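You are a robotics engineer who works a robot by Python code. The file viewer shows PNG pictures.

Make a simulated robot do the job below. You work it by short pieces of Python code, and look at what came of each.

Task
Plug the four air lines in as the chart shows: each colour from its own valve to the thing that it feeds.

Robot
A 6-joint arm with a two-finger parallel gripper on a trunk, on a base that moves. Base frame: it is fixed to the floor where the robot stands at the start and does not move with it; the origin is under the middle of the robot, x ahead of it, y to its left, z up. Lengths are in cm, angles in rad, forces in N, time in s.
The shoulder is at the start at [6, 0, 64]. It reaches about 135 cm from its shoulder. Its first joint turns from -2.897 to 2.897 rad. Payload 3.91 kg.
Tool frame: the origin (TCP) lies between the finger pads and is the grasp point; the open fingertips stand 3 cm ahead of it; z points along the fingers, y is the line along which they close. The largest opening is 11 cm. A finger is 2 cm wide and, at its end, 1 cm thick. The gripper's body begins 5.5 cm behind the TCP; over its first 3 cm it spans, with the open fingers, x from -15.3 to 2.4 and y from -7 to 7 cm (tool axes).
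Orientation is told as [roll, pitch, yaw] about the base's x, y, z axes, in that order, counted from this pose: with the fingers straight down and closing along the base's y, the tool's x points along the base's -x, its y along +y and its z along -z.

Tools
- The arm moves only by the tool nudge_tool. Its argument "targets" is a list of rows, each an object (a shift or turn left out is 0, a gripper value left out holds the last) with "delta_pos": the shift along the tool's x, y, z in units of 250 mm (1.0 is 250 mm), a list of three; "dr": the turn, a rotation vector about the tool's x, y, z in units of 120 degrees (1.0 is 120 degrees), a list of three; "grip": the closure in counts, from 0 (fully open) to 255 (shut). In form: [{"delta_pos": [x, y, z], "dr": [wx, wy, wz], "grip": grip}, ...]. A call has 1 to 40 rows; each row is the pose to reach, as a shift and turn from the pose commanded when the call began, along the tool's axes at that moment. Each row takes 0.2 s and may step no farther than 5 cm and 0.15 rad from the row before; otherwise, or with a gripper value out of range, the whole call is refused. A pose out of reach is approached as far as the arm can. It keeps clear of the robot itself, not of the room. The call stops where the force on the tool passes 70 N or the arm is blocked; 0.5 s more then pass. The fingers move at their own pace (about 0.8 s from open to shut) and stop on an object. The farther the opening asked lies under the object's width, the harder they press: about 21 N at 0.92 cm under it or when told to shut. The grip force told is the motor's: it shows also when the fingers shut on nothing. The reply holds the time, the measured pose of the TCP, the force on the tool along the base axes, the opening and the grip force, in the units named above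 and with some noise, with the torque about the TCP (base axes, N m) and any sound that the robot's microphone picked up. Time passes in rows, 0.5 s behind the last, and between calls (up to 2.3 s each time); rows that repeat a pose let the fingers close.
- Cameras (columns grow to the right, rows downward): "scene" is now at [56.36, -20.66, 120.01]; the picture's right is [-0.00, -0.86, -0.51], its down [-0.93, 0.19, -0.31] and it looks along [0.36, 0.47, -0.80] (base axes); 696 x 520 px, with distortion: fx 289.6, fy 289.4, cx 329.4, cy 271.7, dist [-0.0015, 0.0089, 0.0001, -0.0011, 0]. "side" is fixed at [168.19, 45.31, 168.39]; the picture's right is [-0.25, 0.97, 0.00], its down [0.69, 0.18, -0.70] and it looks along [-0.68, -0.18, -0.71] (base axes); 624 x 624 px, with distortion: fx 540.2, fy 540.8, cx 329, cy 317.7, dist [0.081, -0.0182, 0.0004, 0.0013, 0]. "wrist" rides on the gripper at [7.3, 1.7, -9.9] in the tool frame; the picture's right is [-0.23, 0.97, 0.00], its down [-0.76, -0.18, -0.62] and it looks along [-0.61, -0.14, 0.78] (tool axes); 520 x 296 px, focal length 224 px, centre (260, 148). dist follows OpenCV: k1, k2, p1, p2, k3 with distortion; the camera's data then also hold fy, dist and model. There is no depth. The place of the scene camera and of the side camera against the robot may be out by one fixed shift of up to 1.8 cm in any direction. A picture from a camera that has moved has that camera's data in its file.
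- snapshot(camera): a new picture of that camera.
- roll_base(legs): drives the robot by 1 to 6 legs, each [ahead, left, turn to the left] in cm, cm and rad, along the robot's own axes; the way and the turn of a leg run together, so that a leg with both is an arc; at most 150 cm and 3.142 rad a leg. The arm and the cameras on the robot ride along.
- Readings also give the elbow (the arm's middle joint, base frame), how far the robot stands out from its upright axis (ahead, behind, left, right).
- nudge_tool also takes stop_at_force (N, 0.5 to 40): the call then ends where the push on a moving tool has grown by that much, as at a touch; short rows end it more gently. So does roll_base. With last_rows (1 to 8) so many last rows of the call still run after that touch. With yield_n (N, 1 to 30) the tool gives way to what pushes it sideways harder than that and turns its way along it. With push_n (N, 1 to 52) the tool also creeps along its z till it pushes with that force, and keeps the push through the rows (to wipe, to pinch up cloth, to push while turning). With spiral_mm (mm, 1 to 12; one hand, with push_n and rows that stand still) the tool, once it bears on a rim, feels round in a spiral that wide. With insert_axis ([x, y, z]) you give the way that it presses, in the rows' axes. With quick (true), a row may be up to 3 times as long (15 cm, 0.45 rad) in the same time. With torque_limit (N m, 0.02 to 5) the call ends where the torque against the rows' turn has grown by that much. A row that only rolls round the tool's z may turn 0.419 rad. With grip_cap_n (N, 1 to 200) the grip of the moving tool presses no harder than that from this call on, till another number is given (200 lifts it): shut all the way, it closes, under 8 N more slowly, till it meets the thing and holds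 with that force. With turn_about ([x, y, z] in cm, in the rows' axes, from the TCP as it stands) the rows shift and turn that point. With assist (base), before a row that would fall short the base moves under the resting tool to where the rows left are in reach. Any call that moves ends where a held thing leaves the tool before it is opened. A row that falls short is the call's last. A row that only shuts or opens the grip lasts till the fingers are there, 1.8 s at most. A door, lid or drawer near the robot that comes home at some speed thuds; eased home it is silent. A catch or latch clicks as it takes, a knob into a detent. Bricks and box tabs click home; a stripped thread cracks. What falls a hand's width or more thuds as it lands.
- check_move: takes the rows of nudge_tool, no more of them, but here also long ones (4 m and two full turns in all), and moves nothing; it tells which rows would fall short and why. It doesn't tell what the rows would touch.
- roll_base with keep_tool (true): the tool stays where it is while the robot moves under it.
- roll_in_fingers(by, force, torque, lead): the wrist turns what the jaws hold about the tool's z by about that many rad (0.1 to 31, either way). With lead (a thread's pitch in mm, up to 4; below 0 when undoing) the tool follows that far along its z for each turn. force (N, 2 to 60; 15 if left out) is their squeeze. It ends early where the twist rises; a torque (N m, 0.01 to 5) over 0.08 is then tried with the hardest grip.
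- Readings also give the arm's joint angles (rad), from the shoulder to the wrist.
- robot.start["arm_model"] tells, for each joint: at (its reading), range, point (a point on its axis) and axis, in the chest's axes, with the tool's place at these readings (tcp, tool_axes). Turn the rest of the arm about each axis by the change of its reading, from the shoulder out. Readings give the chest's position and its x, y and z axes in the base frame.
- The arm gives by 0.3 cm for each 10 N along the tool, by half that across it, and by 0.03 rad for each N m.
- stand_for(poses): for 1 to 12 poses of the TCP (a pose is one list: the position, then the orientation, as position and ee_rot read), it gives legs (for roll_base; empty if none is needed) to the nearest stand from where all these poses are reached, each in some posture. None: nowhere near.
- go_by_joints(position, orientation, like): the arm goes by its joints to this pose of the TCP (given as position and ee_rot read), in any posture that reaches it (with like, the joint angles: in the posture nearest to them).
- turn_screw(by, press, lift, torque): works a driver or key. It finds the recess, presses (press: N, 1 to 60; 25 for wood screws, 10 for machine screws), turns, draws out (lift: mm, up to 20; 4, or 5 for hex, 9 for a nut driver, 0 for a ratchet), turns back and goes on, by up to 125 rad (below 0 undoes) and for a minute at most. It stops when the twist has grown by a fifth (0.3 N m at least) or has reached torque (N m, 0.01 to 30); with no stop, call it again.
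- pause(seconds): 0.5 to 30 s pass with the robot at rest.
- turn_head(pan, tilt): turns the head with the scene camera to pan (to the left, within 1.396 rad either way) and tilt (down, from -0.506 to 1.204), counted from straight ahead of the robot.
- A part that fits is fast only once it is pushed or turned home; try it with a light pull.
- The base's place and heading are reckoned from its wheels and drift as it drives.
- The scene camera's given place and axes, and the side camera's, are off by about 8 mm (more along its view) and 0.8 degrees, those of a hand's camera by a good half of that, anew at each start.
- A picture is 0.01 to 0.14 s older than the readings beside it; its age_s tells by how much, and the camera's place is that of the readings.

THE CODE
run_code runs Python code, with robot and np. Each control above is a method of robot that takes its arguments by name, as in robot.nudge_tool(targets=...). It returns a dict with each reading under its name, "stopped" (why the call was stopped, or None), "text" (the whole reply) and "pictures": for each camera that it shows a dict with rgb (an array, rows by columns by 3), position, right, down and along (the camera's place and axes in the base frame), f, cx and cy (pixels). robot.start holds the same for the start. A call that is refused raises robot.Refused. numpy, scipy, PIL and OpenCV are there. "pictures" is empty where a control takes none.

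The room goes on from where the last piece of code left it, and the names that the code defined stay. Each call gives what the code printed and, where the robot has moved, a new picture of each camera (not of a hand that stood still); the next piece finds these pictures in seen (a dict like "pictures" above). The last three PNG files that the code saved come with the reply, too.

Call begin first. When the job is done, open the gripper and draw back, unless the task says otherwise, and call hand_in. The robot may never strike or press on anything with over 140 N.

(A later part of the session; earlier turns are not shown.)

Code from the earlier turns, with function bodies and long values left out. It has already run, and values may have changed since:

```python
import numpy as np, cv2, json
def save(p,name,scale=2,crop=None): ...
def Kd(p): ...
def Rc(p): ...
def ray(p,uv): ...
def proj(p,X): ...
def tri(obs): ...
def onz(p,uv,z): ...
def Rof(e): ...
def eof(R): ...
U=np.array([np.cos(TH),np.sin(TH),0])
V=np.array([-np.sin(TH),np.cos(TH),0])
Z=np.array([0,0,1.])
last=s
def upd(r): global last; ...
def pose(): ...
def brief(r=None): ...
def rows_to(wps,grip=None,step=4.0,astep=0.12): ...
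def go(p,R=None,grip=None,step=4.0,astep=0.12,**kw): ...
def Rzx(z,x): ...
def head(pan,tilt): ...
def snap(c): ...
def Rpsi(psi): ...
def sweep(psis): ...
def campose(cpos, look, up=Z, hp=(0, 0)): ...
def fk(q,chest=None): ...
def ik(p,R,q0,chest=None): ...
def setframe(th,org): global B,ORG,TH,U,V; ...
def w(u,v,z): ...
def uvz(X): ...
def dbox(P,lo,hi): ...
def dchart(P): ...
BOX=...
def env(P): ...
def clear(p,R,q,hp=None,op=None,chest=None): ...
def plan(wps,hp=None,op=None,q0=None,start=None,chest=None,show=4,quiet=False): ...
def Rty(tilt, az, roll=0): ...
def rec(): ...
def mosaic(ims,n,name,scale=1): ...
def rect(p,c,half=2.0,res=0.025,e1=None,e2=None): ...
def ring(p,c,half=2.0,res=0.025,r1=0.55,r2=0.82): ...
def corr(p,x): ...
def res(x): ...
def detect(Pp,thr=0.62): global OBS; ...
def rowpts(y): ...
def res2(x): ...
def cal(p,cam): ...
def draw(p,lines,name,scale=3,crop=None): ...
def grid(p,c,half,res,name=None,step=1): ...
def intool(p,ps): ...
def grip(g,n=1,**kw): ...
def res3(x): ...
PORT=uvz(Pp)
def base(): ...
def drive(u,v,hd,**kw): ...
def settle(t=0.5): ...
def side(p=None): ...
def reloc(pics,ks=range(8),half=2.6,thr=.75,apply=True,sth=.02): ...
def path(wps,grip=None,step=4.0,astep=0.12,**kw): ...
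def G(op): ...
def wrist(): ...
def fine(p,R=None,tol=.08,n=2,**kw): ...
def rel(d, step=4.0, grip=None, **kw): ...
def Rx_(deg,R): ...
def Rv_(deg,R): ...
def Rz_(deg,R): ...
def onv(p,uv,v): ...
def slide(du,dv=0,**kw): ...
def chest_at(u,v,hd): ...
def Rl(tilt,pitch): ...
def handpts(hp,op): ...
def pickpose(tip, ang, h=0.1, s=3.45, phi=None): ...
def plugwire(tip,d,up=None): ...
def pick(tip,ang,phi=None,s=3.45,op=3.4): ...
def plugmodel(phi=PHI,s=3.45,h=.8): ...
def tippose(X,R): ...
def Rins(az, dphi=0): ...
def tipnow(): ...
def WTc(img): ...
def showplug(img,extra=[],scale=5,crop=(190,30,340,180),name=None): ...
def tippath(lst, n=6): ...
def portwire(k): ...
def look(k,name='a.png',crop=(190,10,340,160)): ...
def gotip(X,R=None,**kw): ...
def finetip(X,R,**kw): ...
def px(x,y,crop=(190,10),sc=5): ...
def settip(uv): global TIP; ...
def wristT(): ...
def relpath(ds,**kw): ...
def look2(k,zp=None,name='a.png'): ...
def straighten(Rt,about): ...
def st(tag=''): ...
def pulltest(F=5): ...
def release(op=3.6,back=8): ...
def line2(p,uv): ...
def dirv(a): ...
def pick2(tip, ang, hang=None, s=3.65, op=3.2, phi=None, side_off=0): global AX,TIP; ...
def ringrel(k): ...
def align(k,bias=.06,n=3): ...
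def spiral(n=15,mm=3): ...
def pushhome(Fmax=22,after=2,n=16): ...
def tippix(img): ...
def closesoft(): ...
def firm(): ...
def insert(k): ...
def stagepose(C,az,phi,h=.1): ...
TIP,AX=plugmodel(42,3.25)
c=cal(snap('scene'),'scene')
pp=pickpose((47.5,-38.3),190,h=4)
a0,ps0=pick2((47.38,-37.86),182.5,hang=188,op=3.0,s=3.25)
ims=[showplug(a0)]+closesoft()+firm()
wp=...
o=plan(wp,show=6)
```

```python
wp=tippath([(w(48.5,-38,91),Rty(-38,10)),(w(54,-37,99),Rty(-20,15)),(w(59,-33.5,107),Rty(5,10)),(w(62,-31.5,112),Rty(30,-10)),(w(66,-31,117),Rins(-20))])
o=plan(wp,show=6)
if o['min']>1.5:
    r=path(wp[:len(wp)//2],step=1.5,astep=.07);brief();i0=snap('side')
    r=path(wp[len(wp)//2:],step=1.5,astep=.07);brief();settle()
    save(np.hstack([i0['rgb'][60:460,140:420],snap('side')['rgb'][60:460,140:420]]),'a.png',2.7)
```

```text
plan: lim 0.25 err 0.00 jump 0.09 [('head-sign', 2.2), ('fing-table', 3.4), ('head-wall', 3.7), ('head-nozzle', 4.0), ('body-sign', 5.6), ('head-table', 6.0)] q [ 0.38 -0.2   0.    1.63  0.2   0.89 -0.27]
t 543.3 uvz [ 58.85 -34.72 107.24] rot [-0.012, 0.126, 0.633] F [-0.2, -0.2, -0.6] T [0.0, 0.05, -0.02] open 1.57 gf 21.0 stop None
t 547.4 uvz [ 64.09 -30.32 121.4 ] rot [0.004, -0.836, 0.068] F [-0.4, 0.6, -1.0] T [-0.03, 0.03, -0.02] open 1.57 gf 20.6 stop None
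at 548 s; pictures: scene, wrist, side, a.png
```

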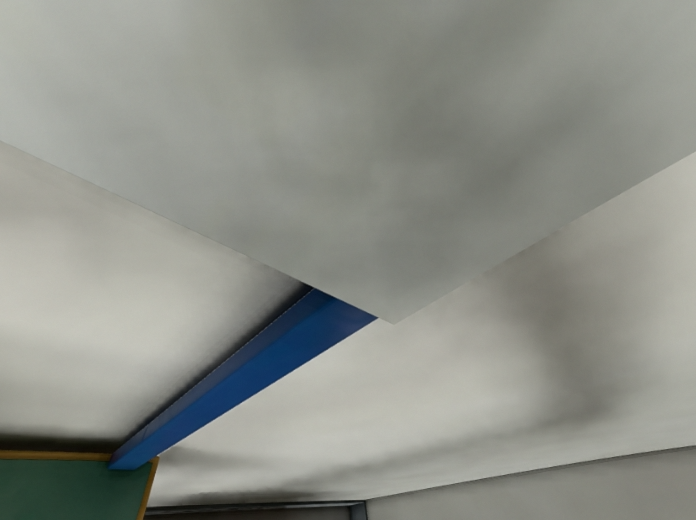

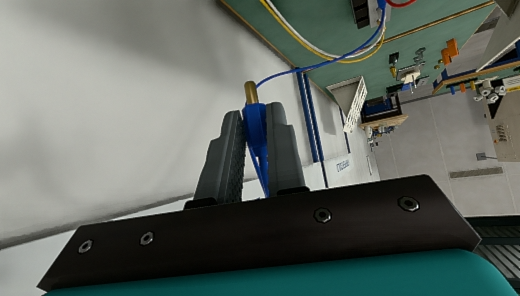

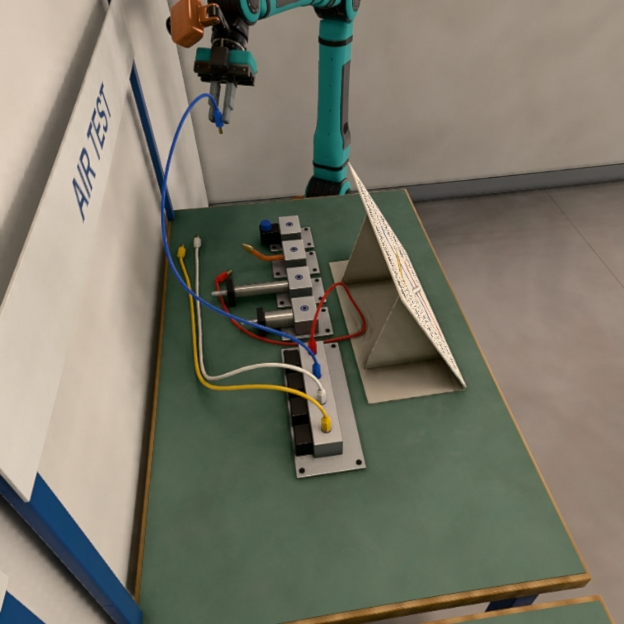

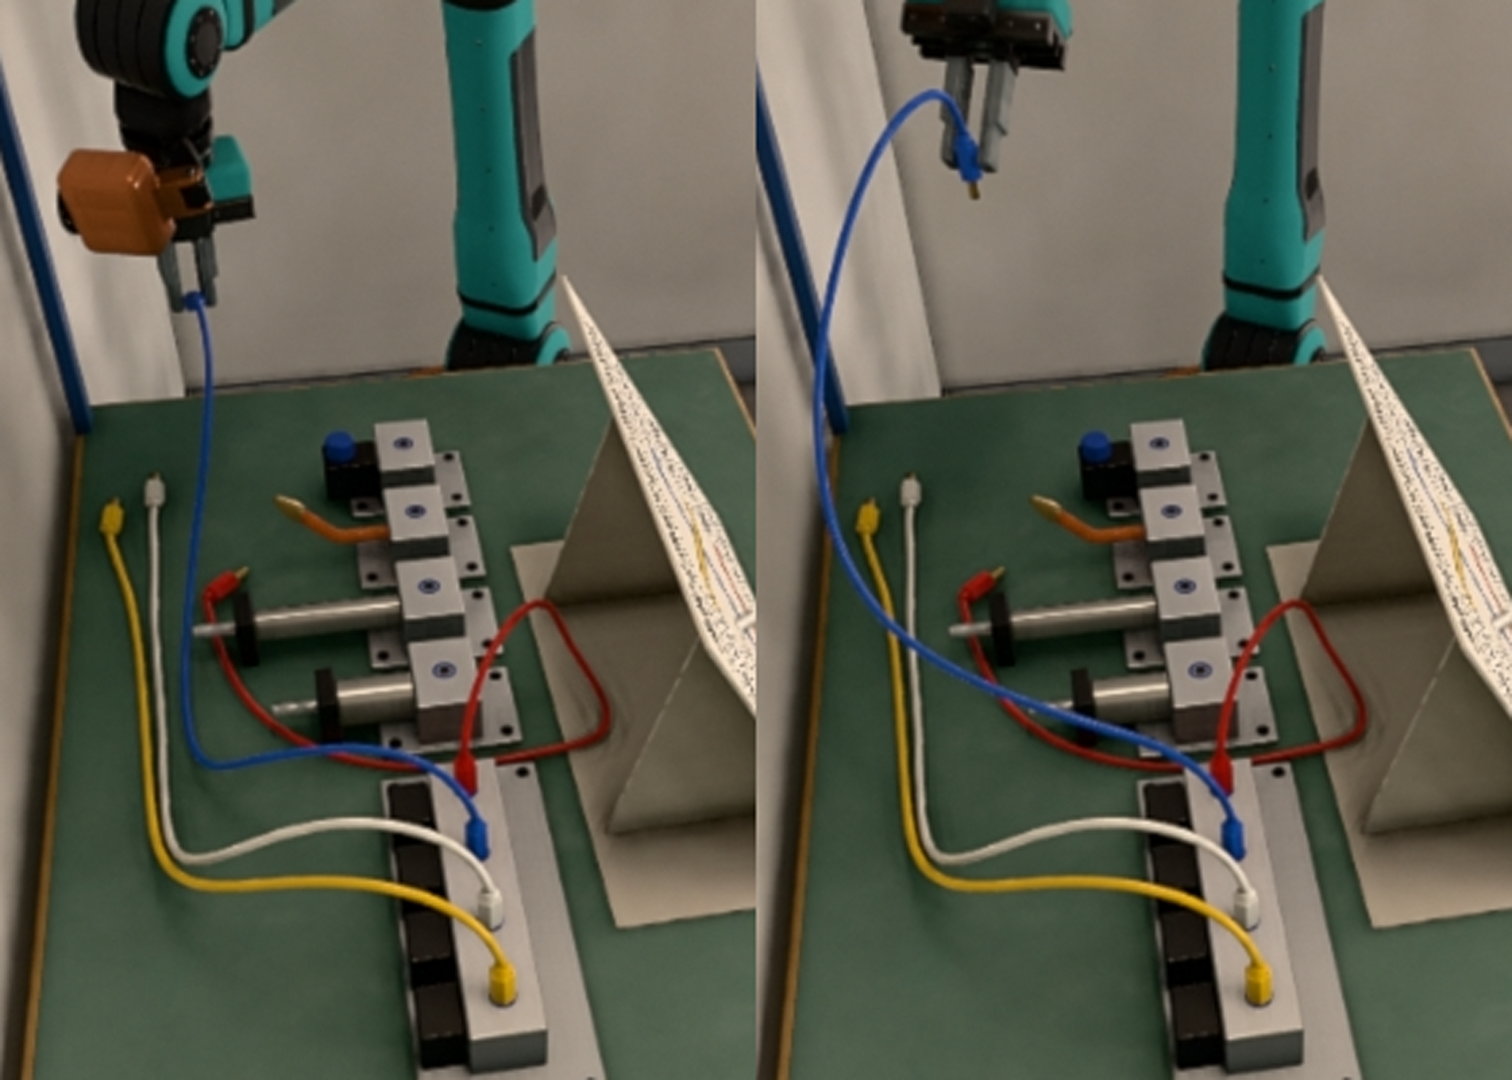

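```python
RI=Rins(5)
wp=tippath([(w(78,-27,107),Rins(-12)),(w(88,-21.5,97),Rins(0)),(w(91,-18.8,93),RI),(w(*PORT[3])+.9*Z,RI)])
o=plan(wp,show=6);plan([tippose(w(*PORT[3])-1.65*Z,RI)],start=o['end'],q0=o['q'],show=8)
if o['min']>1.5 and last['opening']>1.2:
    path(wp,step=1.5,astep=.07);finetip(w(*PORT[3])+.9*Z,RI,n=1);brief()
    print(tippix(snap('wrist')));ringrel(3);a=look2(3)
```

```text
plan: lim 0.82 err 0.00 jump 0.07 [('fing-cons', 2.8), ('fing-short', 3.4), ('wcam-nozzle', 3.6), ('wcam-cons', 4.7), ('fore-chart', 6.5), ('wcam-long', 6.7)] q [ 0.11  0.15  0.    1.74  0.59  0.53 -0.78]
 plan: lim 0.79 err 0.00 jump 0.05 [('fing-cons', 0.2), ('fing-short', 0.9), ('wcam-nozzle', 2.0), ('wcam-cons', 2.2), ('wcam-long', 4.7), ('fing-table', 5.2), ('body-cons', 5.4), ('fing-long', 5.7)] q [ 0.11  0.16  0.    1.78  0.63  0.49 -0.84]
t 556.8 uvz [ 89.35 -18.54  95.25] rot [-0.002, -0.841, 0.513] F [-0.7, 0.3, 0.2] T [0.04, 0.01, 0.0] open 1.57 gf 21.2 stop None
[249.05209153  82.90032539]
ring [ 91.05 -18.22  90.05] score 0.88 ring-tip [-0.4   0.07 -0.72]
tip [ 91.45 -18.29  90.77] axis [ 0.003 -0.001 -1.   ]
at 557 s; pictures: scene, wrist, side, a.png
```

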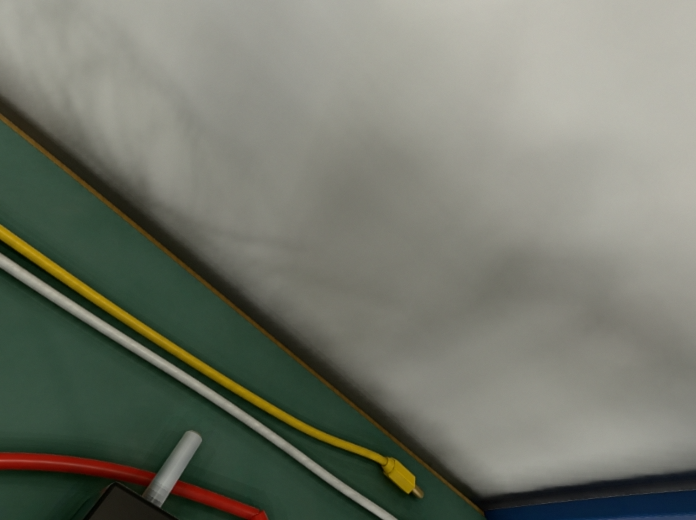

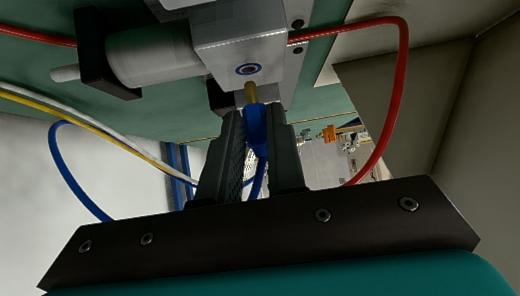

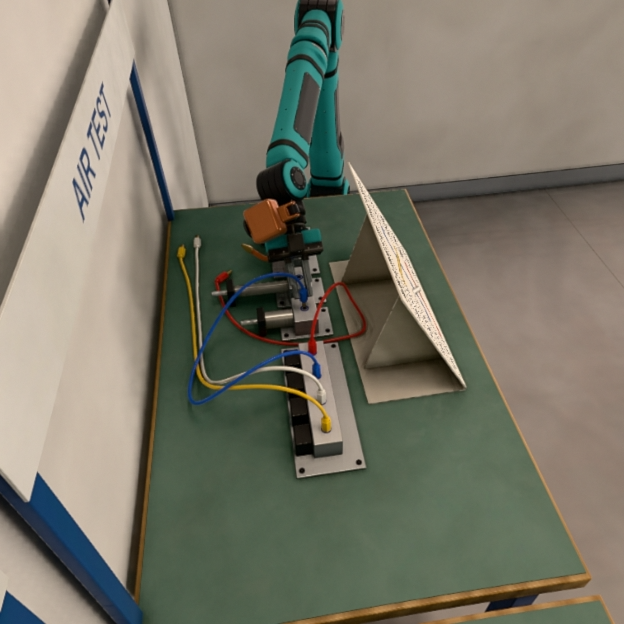

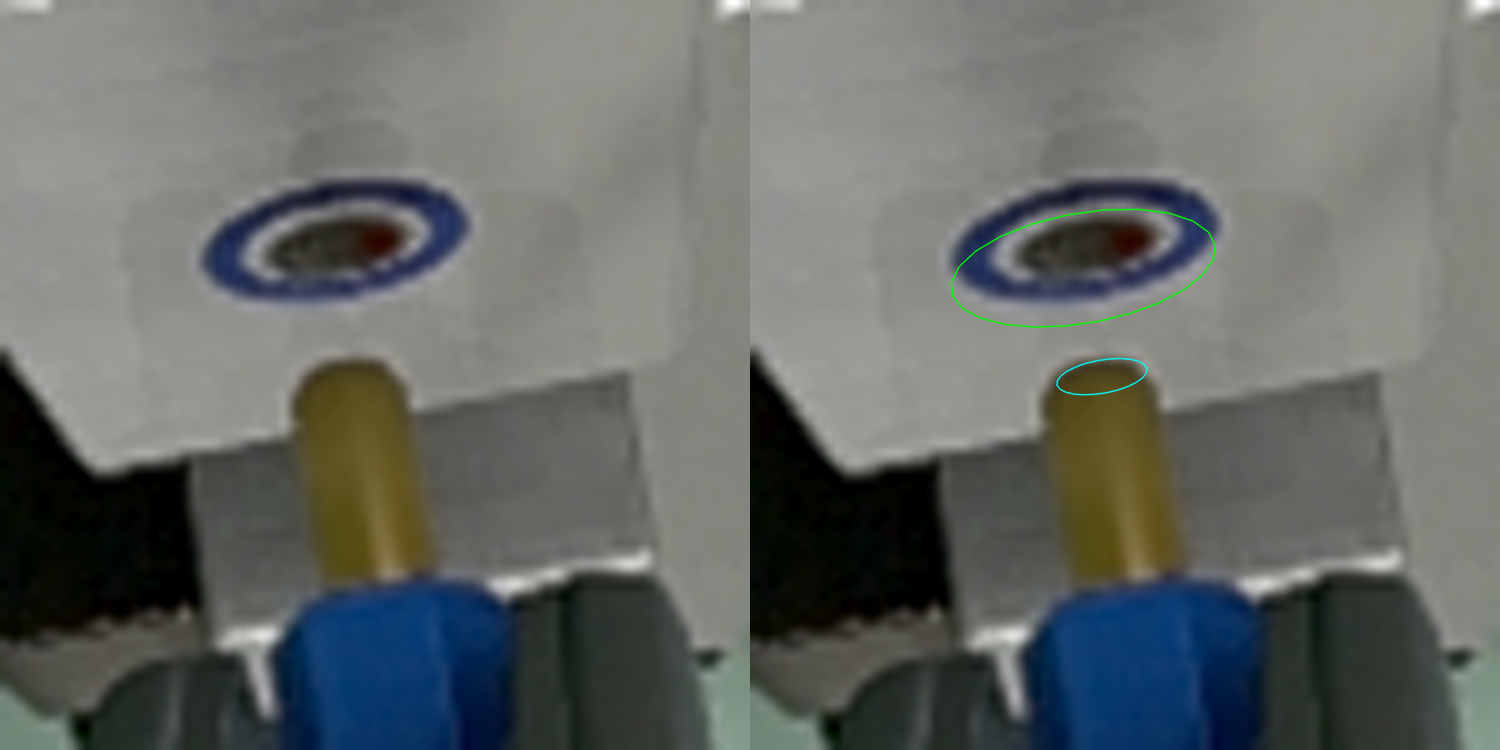

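```python
rel(.2*Z);settle()
if align(3):
    rel(-2.3*Z,step=.1,stop_at_force=3);st('down');a=look2(3,tipnow()[0][2])
```

```text
ring [ 91.4  -18.15  90.05] score 0.9 ring-tip [-0.03  0.11 -1.13]
ring [ 91.02 -18.12  90.05] score 0.92 ring-tip [-0.34 -0.02 -1.05]
ring [ 91.28 -18.22  90.05] score 0.91 ring-tip [ 0.12  0.02 -1.11]
down tip [ 91.35 -18.27  89.78] ax [ 0.001 -0.001 -1.   ] F [-1.8  0.3 -1.1] T [-0.    0.1   0.02] op 1.57 [] stopped in row 16: the force on the tool
tip [ 91.35 -18.27  89.78] axis [ 0.001 -0.001 -1.   ]
at 565 s; pictures: scene, wrist, side, a.png
```

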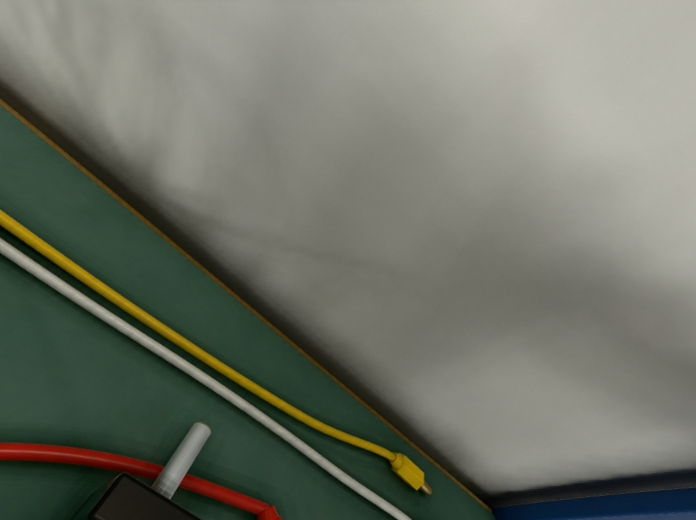

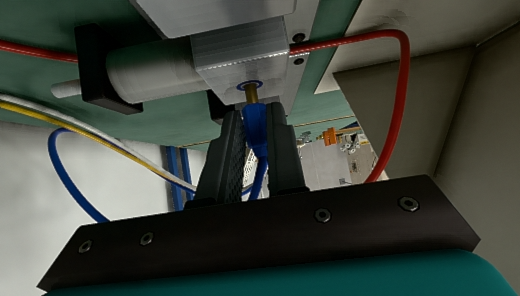

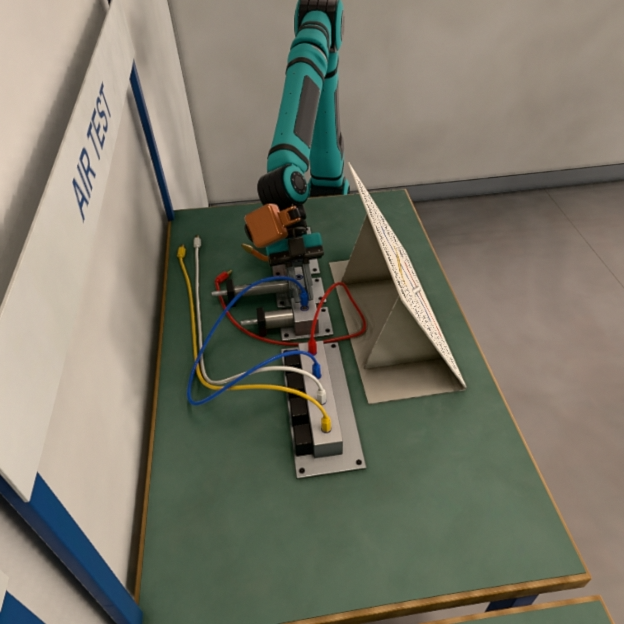

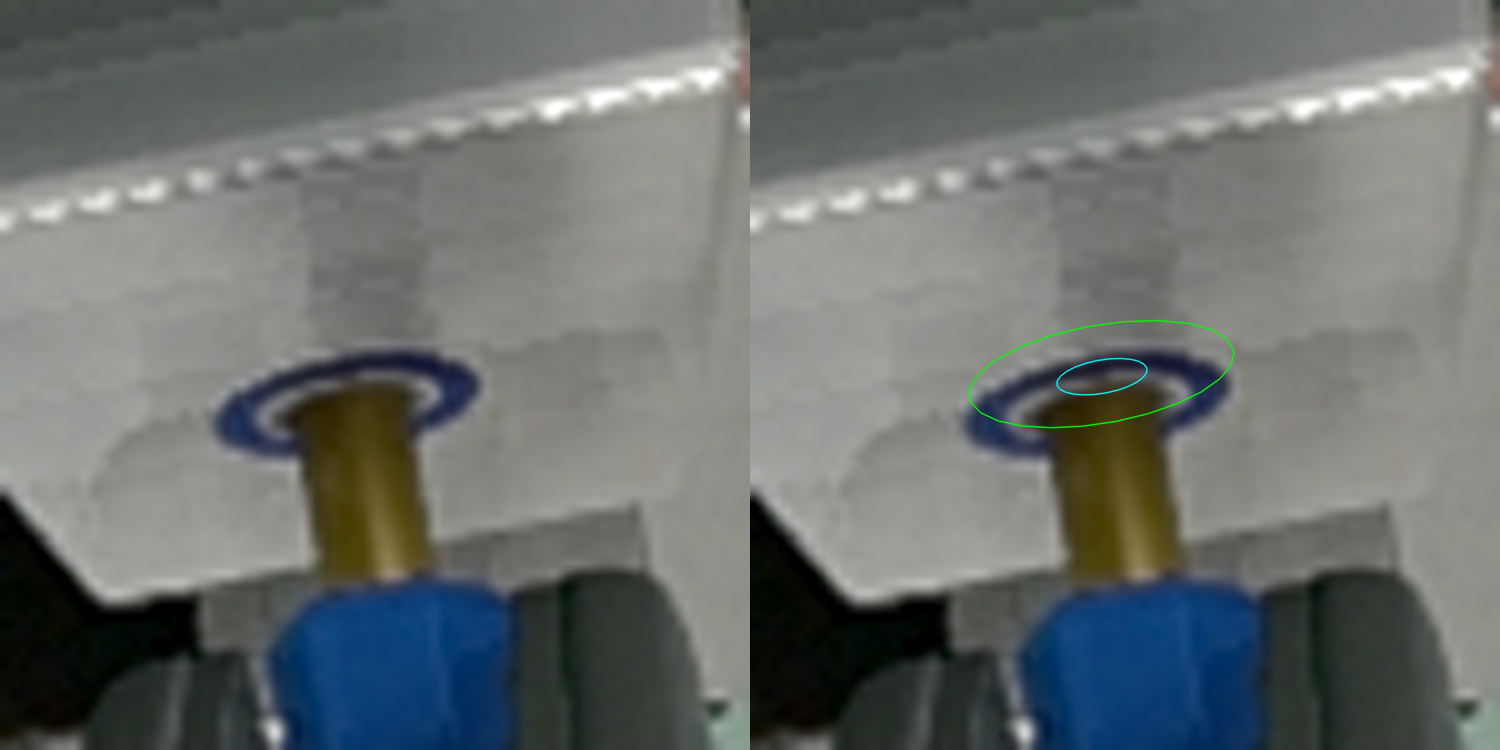

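```python
def finish(k):
    if tipnow()[0][2]>PORT[k][2]-.9: spiral(13,3)
    if tipnow()[0][2]>PORT[k][2]-.8: look2(k,name='b.png');print('not in');return False
    straighten(RI,TIP-1.0*AX);settle();st('straight')
    ok=pushhome();look2(k,name='b.png')
    return ok and pulltest(4)
ok=finish(3);print(ok)
if ok:
    release();save(snap('side'),'c.png',3,(140,180,420,620))
```

```text
spiral tip [ 91.42 -18.23  88.75] ax [ 0.076  0.01  -0.997] F [-2.1  0.7  5.9] T [ 0.02 -0.04 -0.04] op 1.57 [] stopped in row 3: it sank and bears agai
['the tool went since the first touch: [-0.23, -0.12, -0.83]', 'stopped in row 3: it sank and bears again, or is held from two sides; the commanded pose is now the measured one']
straight tip [ 91.33 -18.23  88.85] ax [ 0.001  0.001 -1.   ] F [ 2.5 -1.1  2.2] T [ 0.   -0.22 -0.05] op 1.57 [] 
push tip [ 91.34 -18.24  88.84] ax [ 0.004  0.001 -1.   ] F [ 2.4 -0.9  4.2] T [-0.04 -0.21 -0.03] op 1.57 [] 
push tip [ 91.33 -18.23  88.85] ax [ 0.005  0.001 -1.   ] F [ 2.7 -1.3  6.5] T [-0.03 -0.27  0.01] op 1.57 [] 
push tip [ 91.33 -18.24  88.84] ax [ 0.008  0.002 -1.   ] F [ 3.1 -0.9  9.1] T [ 0.01 -0.3  -0.03] op 1.57 [] 
push tip [ 91.33 -18.24  88.84] ax [ 0.01   0.002 -1.   ] F [ 0.9 -1.8 13.6] T [-0.05 -0.28 -0.04] op 1.57 [] 
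push SNAP tip [ 91.26 -18.16  88.52] ax [ 0.006  0.001 -1.   ] F [-0.4 -1.9 10.3] T [-0.03 -0.24 -0.04] op 1.57 [] 
push tip [ 91.34 -18.1   88.39] ax [ 0.004  0.004 -1.   ] F [-1.1  0.2 11.3] T [ 0.06 -0.28  0.  ] op 1.57 [] 
push tip [ 91.36 -18.1   88.39] ax [ 0.008  0.004 -1.   ] F [-3.4  0.1 15.7] T [ 0.05 -0.25 -0.02] op 1.57 [] 
tip [ 91.36 -18.1   88.39] axis [ 0.008  0.004 -1.   ]
pulled tip [ 91.34 -18.1   88.4 ] ax [-0.008  0.005 -1.   ] F [-1.   2.1 -5.6] T [0.11 0.08 0.04] op 1.57 [] 
eased tip [ 91.34 -18.09  88.4 ] ax [-0.002  0.007 -1.   ] F [-0.1  2.5  0.7] T [ 0.11 -0.04  0.07] op 1.57 [] 
True
t 586.7 uvz [ 83.35 -19.04  99.48] rot [-0.002, -0.837, 0.508] F [0.5, -0.5, -0.5] T [0.04, -0.03, -0.01] open 3.61 gf 0.1 stop None
at 587 s; pictures: scene, wrist, side, b.png, c.png
```

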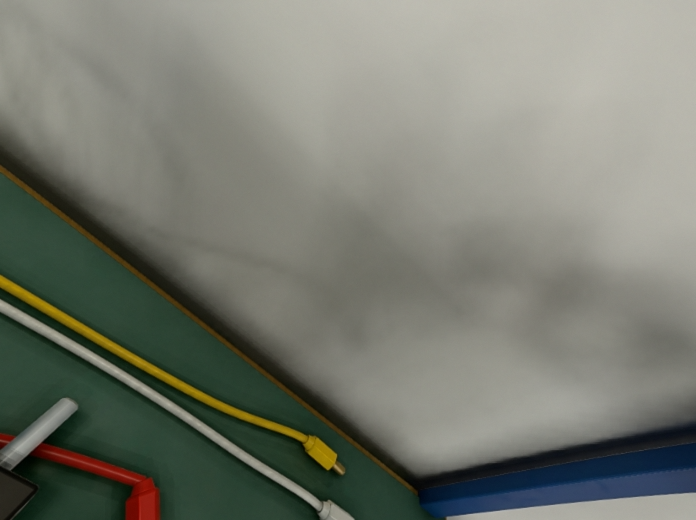

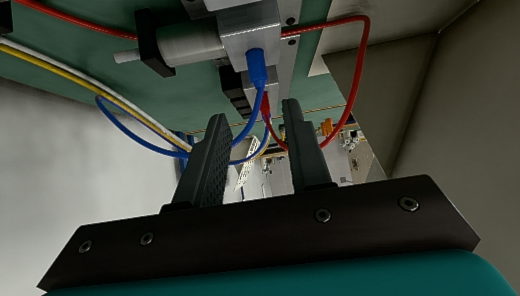

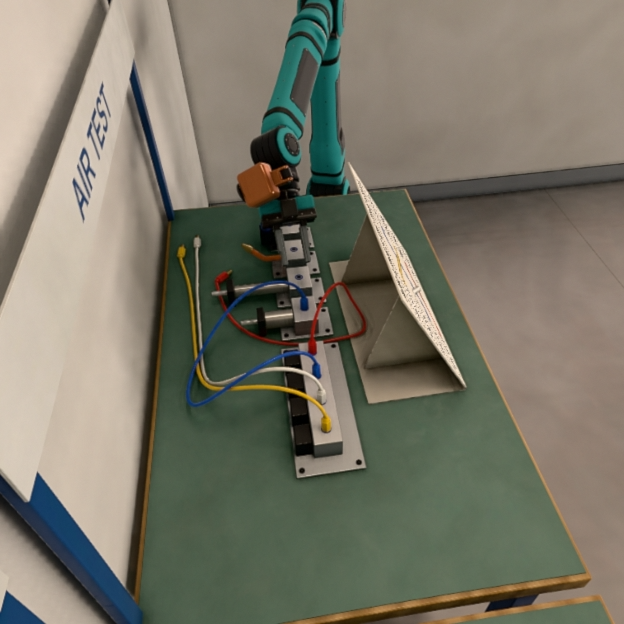

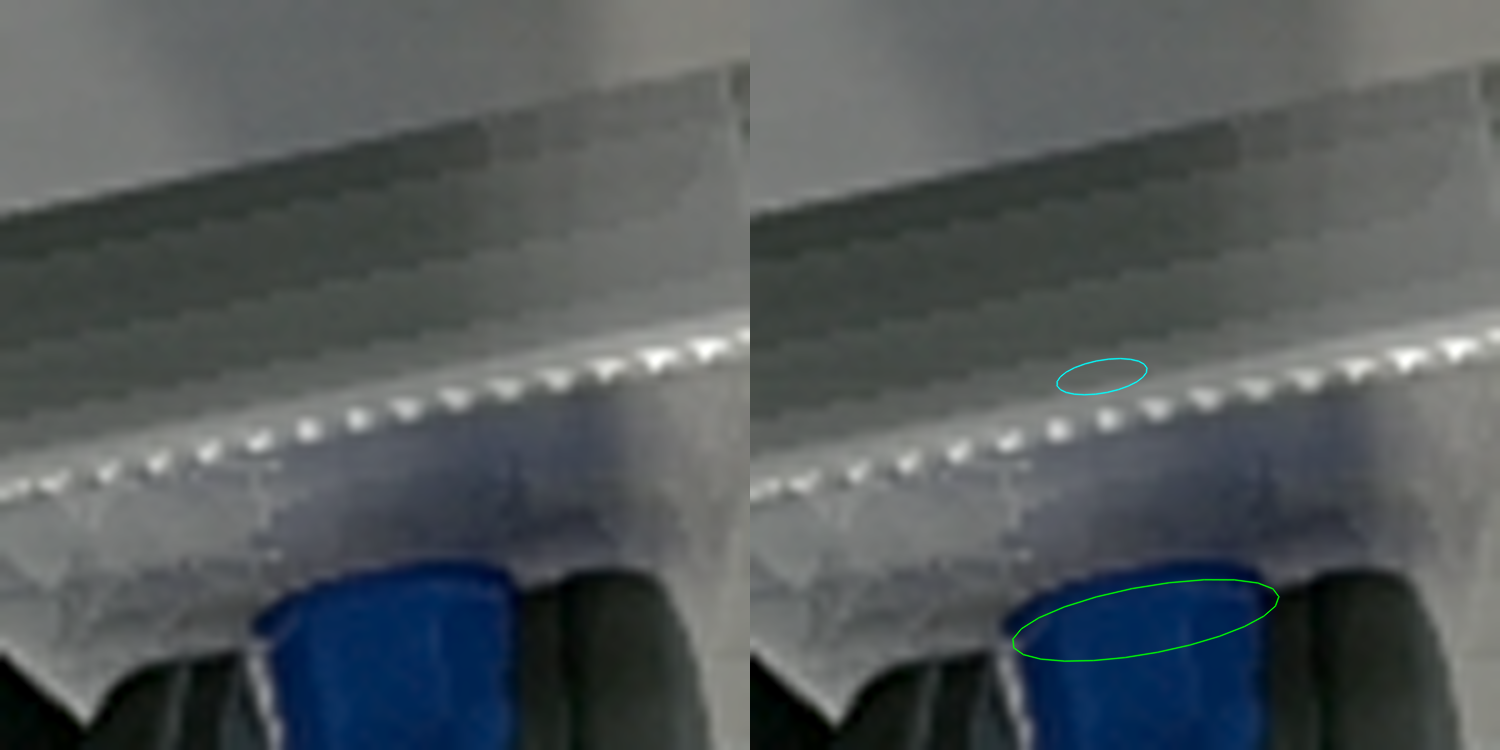

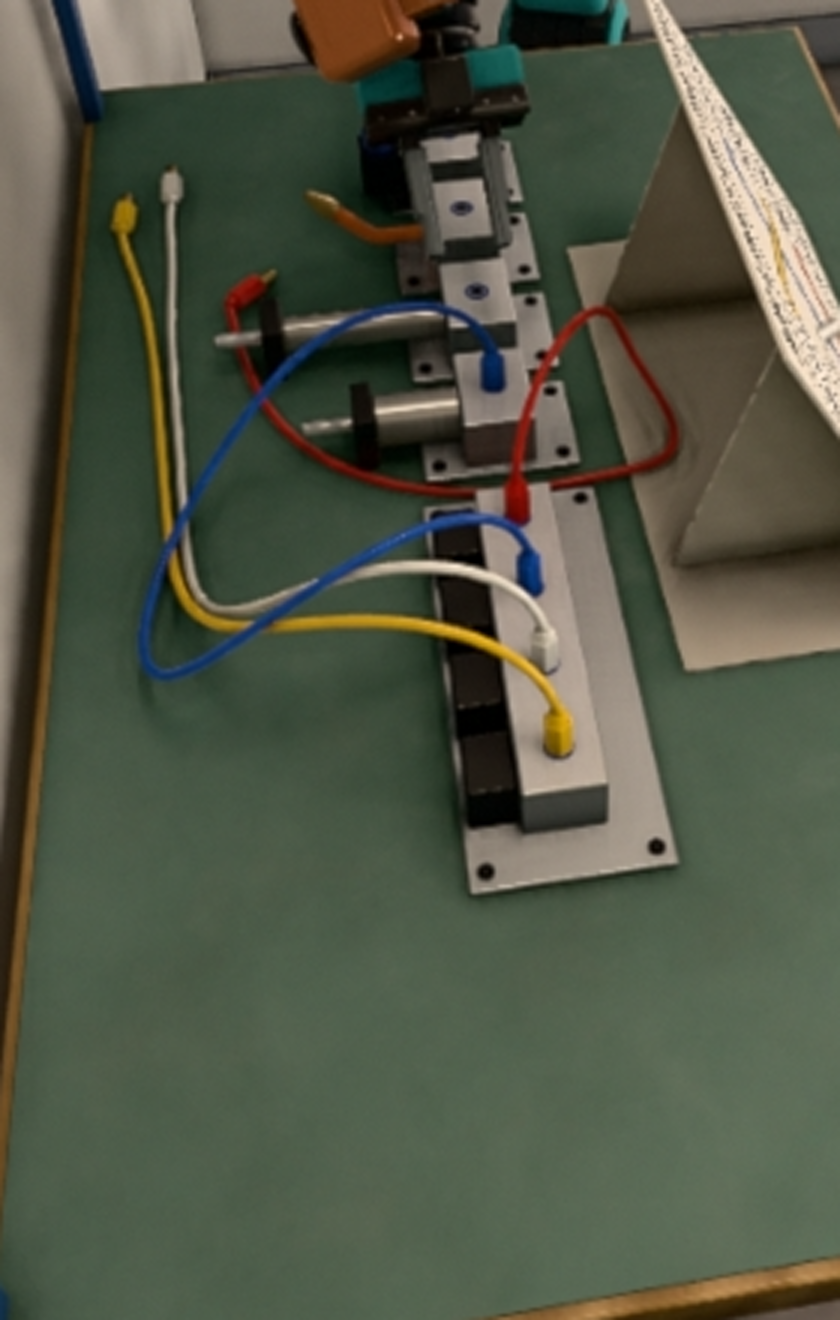

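```python
BOX['blueG']=([90.5,-42,90],[102,-17.3,104])
BOX['long']=([79.7,-34.6,84],[83.5,-20,89.6]);BOX['rod']=([81,-37.5,86.8],[82,-34,88]);BOX['nozzle']=([70.7,-30.7,88.5],[72.3,-20,92.8])
C=np.array([63.4,-44.9])
for phi in(42,38):
  for yaw in(25,30,35,40):
    pp=pickpose(C+3.25*dirv(180+yaw),180+yaw,s=3.25,phi=phi)
    q=ik(*pp,[0.39,0.15,0,1.85,-.45,1.72,-.64])[0];print(phi,yaw,end='');plan([pp],start=pp,q0=q,op=3.6,show=7)
```

```text
42 25 plan: lim 0.34 err 0.02 jump 0.00 [('fing-table', 0.2), ('head-wall', 0.5), ('body-wall', 1.2), ('head-long', 1.9), ('head-rod', 2.4), ('head-table', 2.4), ('fing-wall', 2.6)] q [ 0.34  0.34  0.    1.6  -0.58  1.67 -0.87]
42 30 plan: lim 0.39 err 0.00 jump 0.00 [('fing-table', 0.2), ('head-long', 1.3), ('head-wall', 1.6), ('body-wall', 1.9), ('head-table', 2.4), ('fing-wall', 2.6), ('head-rod', 2.7)] q [ 0.33  0.32  0.    1.62 -0.61  1.62 -0.93]
42 35 plan: lim 0.44 err 0.00 jump 0.00 [('fing-table', 0.2), ('head-long', 1.3), ('head-table', 2.4), ('body-wall', 2.6), ('fing-wall', 2.6), ('head-wall', 2.9), ('head-rod', 3.3)] q [ 0.32  0.3   0.    1.65 -0.64  1.57 -0.98]
42 40 plan: lim 0.49 err 0.00 jump 0.00 [('fing-table', 0.2), ('head-long', 1.9), ('head-table', 2.4), ('head-nozzle', 2.7), ('fing-wall', 2.7), ('mount-nozzle', 3.1), ('head-rod', 3.2)] q [ 0.31  0.28  0.    1.68 -0.67  1.52 -1.04]
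38 25 plan: lim 0.38 err 0.01 jump 0.00 [('fing-table', 0.2), ('head-wall', 0.2), ('body-wall', 1.0), ('fing-wall', 2.5), ('head-long', 2.9), ('head-table', 3.4), ('head-rod', 3.6)] q [ 0.35  0.32  0.    1.6  -0.53  1.63 -0.89]
38 30 plan: lim 0.43 err 0.00 jump 0.00 [('fing-table', 0.2), ('head-wall', 1.4), ('body-wall', 1.6), ('head-long', 2.4), ('fing-wall', 2.6), ('head-table', 3.4), ('head-rod', 3.9)] q [ 0.34  0.3   0.    1.63 -0.56  1.58 -0.95]
38 35 plan: lim 0.47 err 0.00 jump 0.00 [('fing-table', 0.2), ('body-wall', 2.3), ('head-long', 2.5), ('head-wall', 2.6), ('fing-wall', 2.6), ('head-table', 3.4), ('head-rod', 3.8)] q [ 0.34  0.29  0.    1.65 -0.59  1.53 -1.01]
38 40 plan: lim 0.52 err 0.00 jump 0.00 [('fing-table', 0.2), ('fing-wall', 2.6), ('head-nozzle', 2.7), ('body-wall', 2.9), ('head-long', 2.9), ('head-table', 3.4), ('mount-nozzle', 3.6)] q [ 0.33  0.27  0.    1.67 -0.62  1.49 -1.06]
at 587 s; pictures: none, as the robot has not moved
```

```python
pp=pickpose(C+3.25*dirv(215),215,s=3.25,phi=40,h=4.5)
wp=[(w(68,-22,104),Rty(35,5)),(w(62,-32,102),Rty(0,20)),(w(63.5,-41,97),Rty(-30,35)),pp];o=plan(wp,op=3.6,show=6)
if o['min']>1.8:
    path(wp,step=2.5,astep=.1,grip=G(3.6));fine(*pp,n=1);brief();a=wristT();grid(a,w(62.5,-44,85.8),5,.0125,'a.png');
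```

```text
plan: lim 0.39 err 0.00 jump 0.09 [('body-wall', 2.4), ('fing-wall', 2.6), ('head-wall', 2.7), ('fing-table', 4.6), ('head-nozzle', 5.3), ('head-long', 5.5)] q [ 0.33  0.27  0.    1.59 -0.62  1.61 -1.04]
t 594.1 uvz [ 64.19 -44.04  92.28] rot [0.003, 0.697, 1.028] F [-0.5, -0.8, 0.3] T [0.04, 0.03, -0.01] open 3.61 gf 0.0 stop None
at 594 s; pictures: scene, wrist, side, a.png
```

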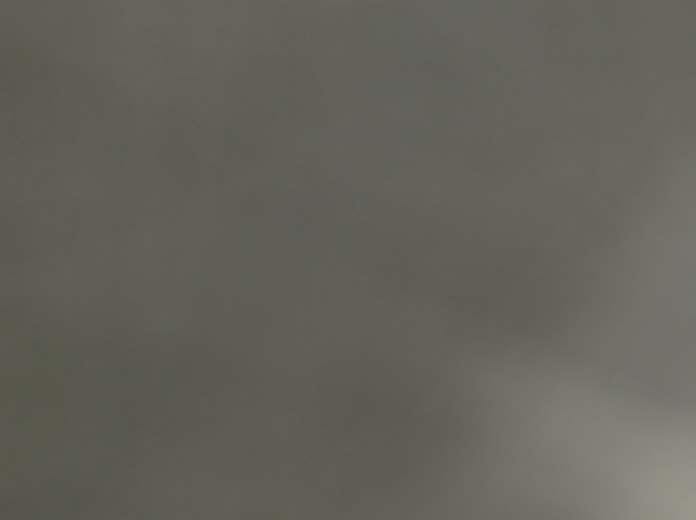

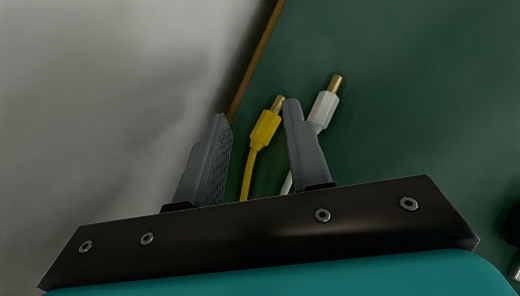

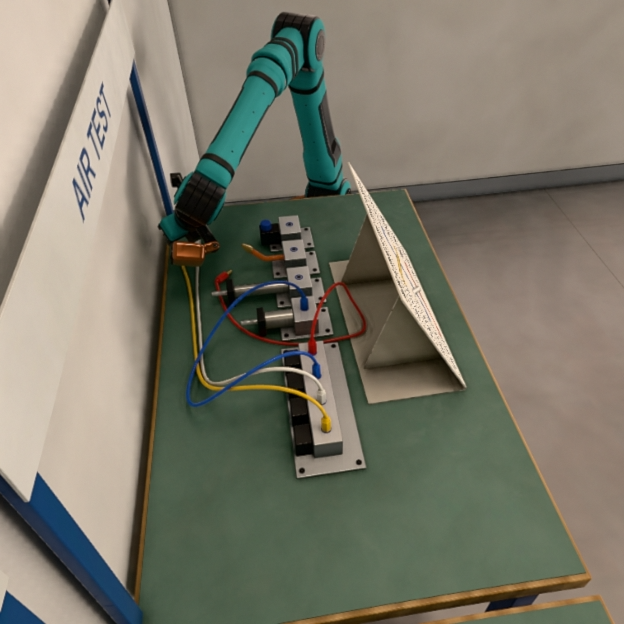

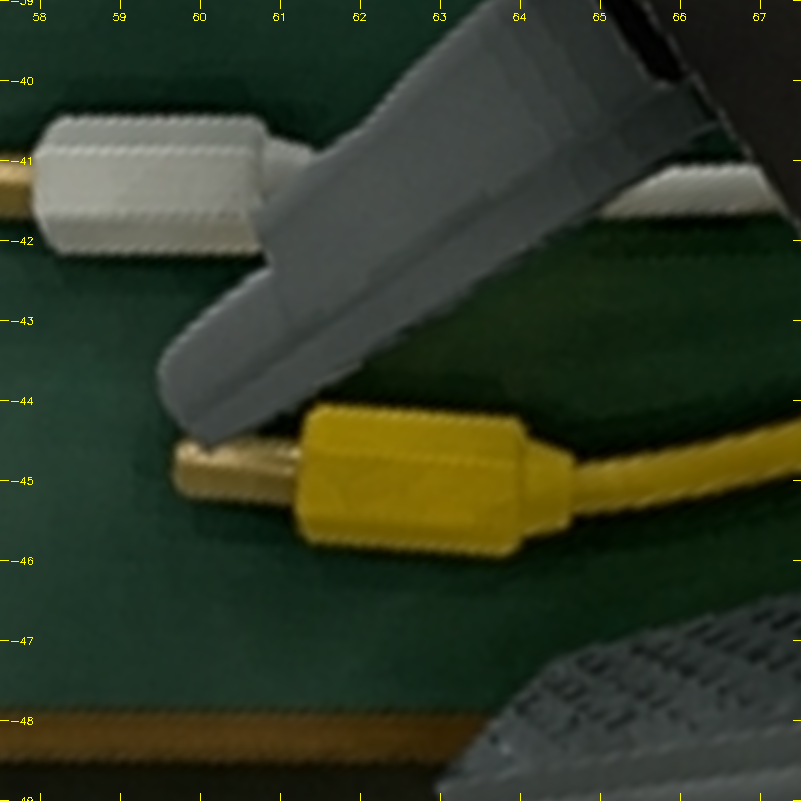

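```python
a0,ps0=pick2((59.7,-44.85),177,hang=215,op=3.9,s=3.2,phi=40)
rel(.05*Z)
ims=[showplug(a0)]+closesoft()
mosaic(ims,2,'a.png')
```

```text
t 599.6 uvz [ 63.64 -44.37  87.86] rot [0.008, 0.698, 1.041] F [-2.1, -0.8, 3.0] T [-0.1, -0.01, -0.04] open 3.88 gf 0.1 stop stopped in row 9: the force on the tool changed by as much as was asked; the commanded pose now lies on the row's line, as far along as the tool got
corner over bench -0.11
t 602.6 uvz [ 63.61 -44.41  87.91] rot [0.011, 0.698, 1.038] F [0.2, 0.4, -0.3] T [0.01, -0.04, -0.03] open 2.8 gf 7.0 stop None
tip px [235.59231206  56.54501282]
at 603 s; pictures: scene, wrist, side, a.png
```

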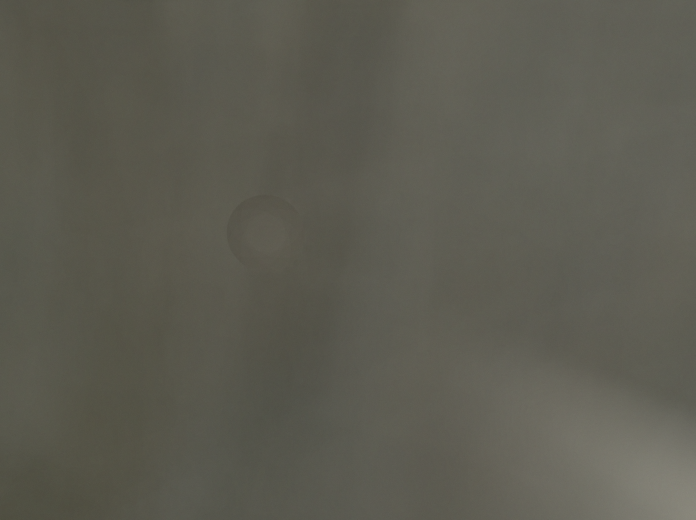

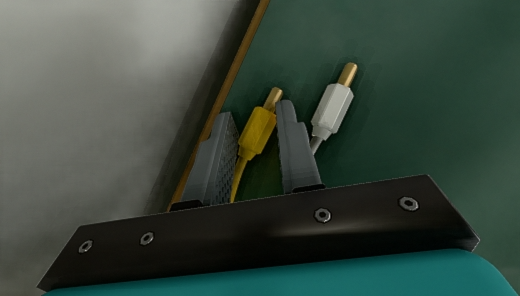

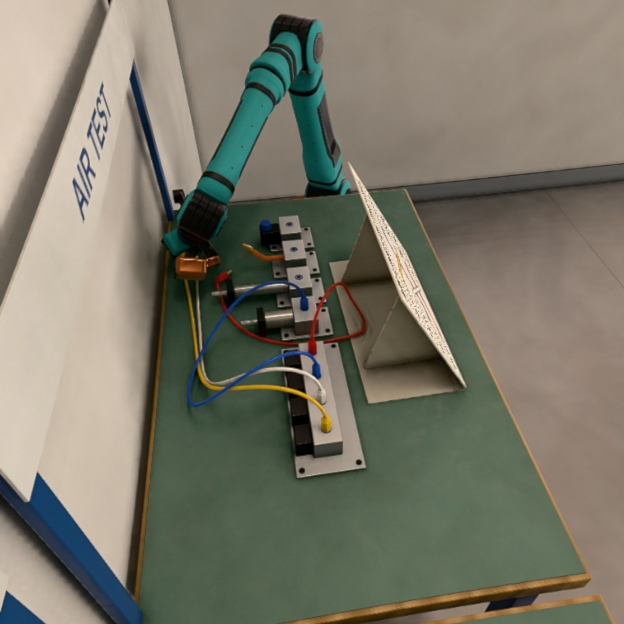

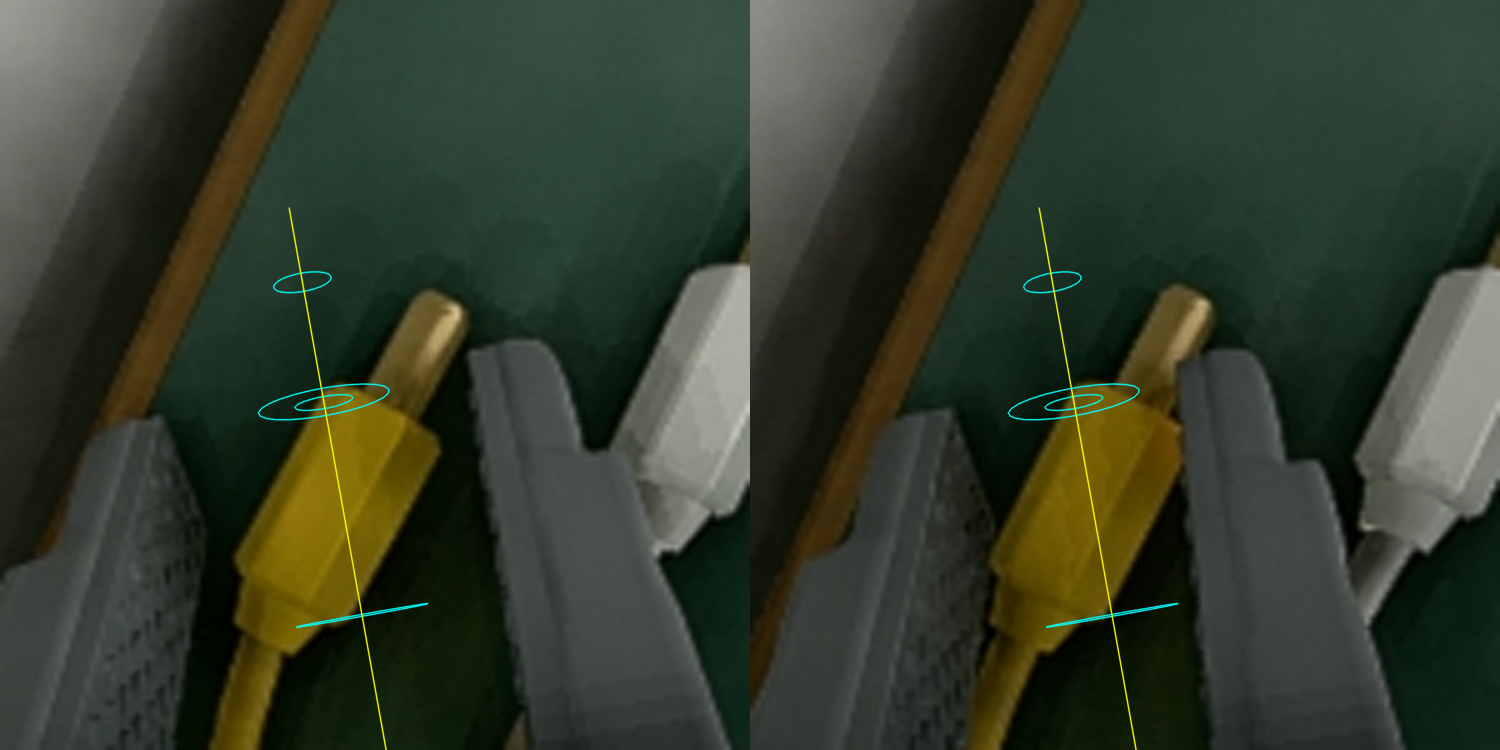

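```python
def hd(a): return np.cos(np.radians(a))*U+np.sin(np.radians(a))*V
grip(G(3.5),2);rel(.08*Z+.6*hd(215));settle()
ims=[showplug(snap('wrist'))]+closesoft()
mosaic(ims,2,'a.png')
```

```text
t 607.0 uvz [ 63.28 -44.7   88.06] rot [0.012, 0.704, 1.037] F [-1.7, -1.2, 3.0] T [-0.05, 0.03, -0.05] open 2.0 gf 6.8 stop None
tip px [240.52705641  56.79859491]
at 607 s; pictures: scene, wrist, side, a.png
```

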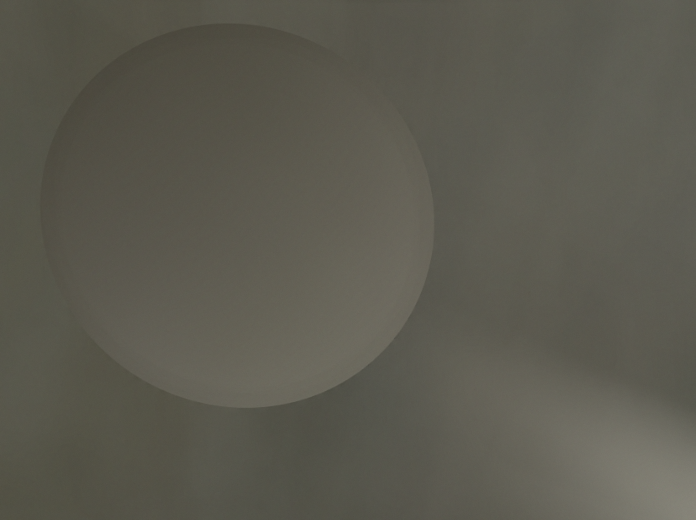

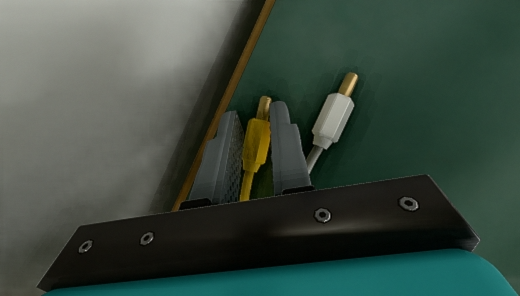

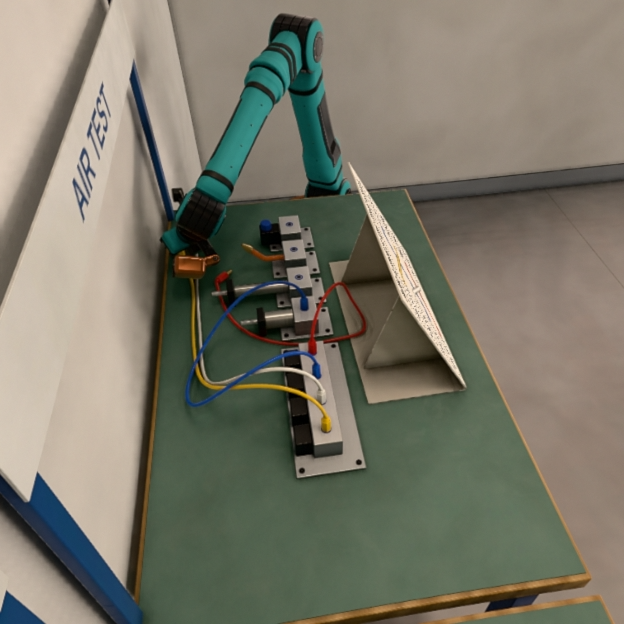

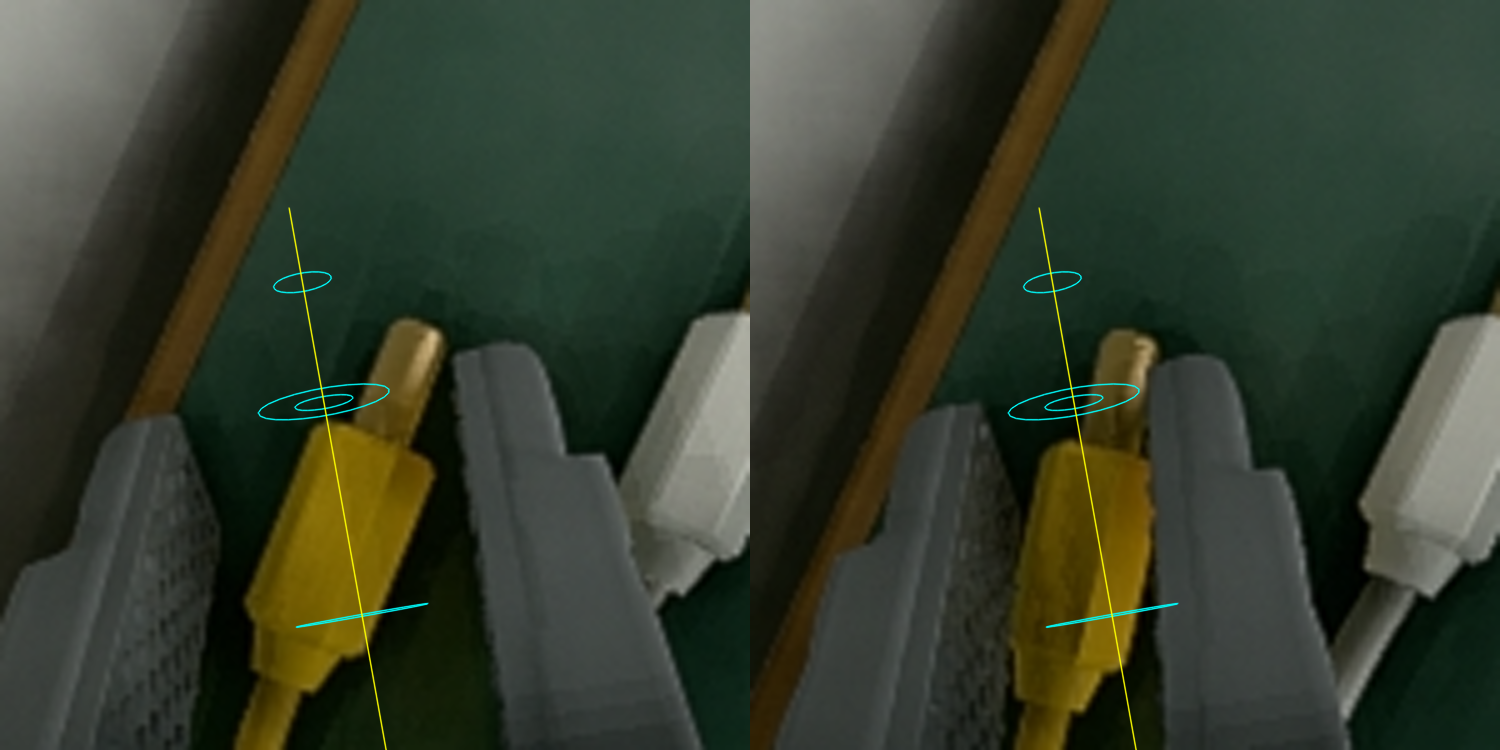

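```python
grip(G(3.0),2);rel(.1*Z-1.0*hd(215));settle();rel(-.6*Z,step=.08,stop_at_force=2);rel(.03*Z)
ims=[showplug(snap('wrist'))]+closesoft()
mosaic(ims,2,'a.png')
```

```text
t 613.2 uvz [ 64.15 -44.05  88.02] rot [0.002, 0.698, 1.028] F [1.6, 1.1, 4.1] T [-0.04, 0.01, -0.03] open 1.88 gf 6.4 stop None
tip px [259.35532892  75.61343275]
at 613 s; pictures: scene, wrist, side, a.png
```

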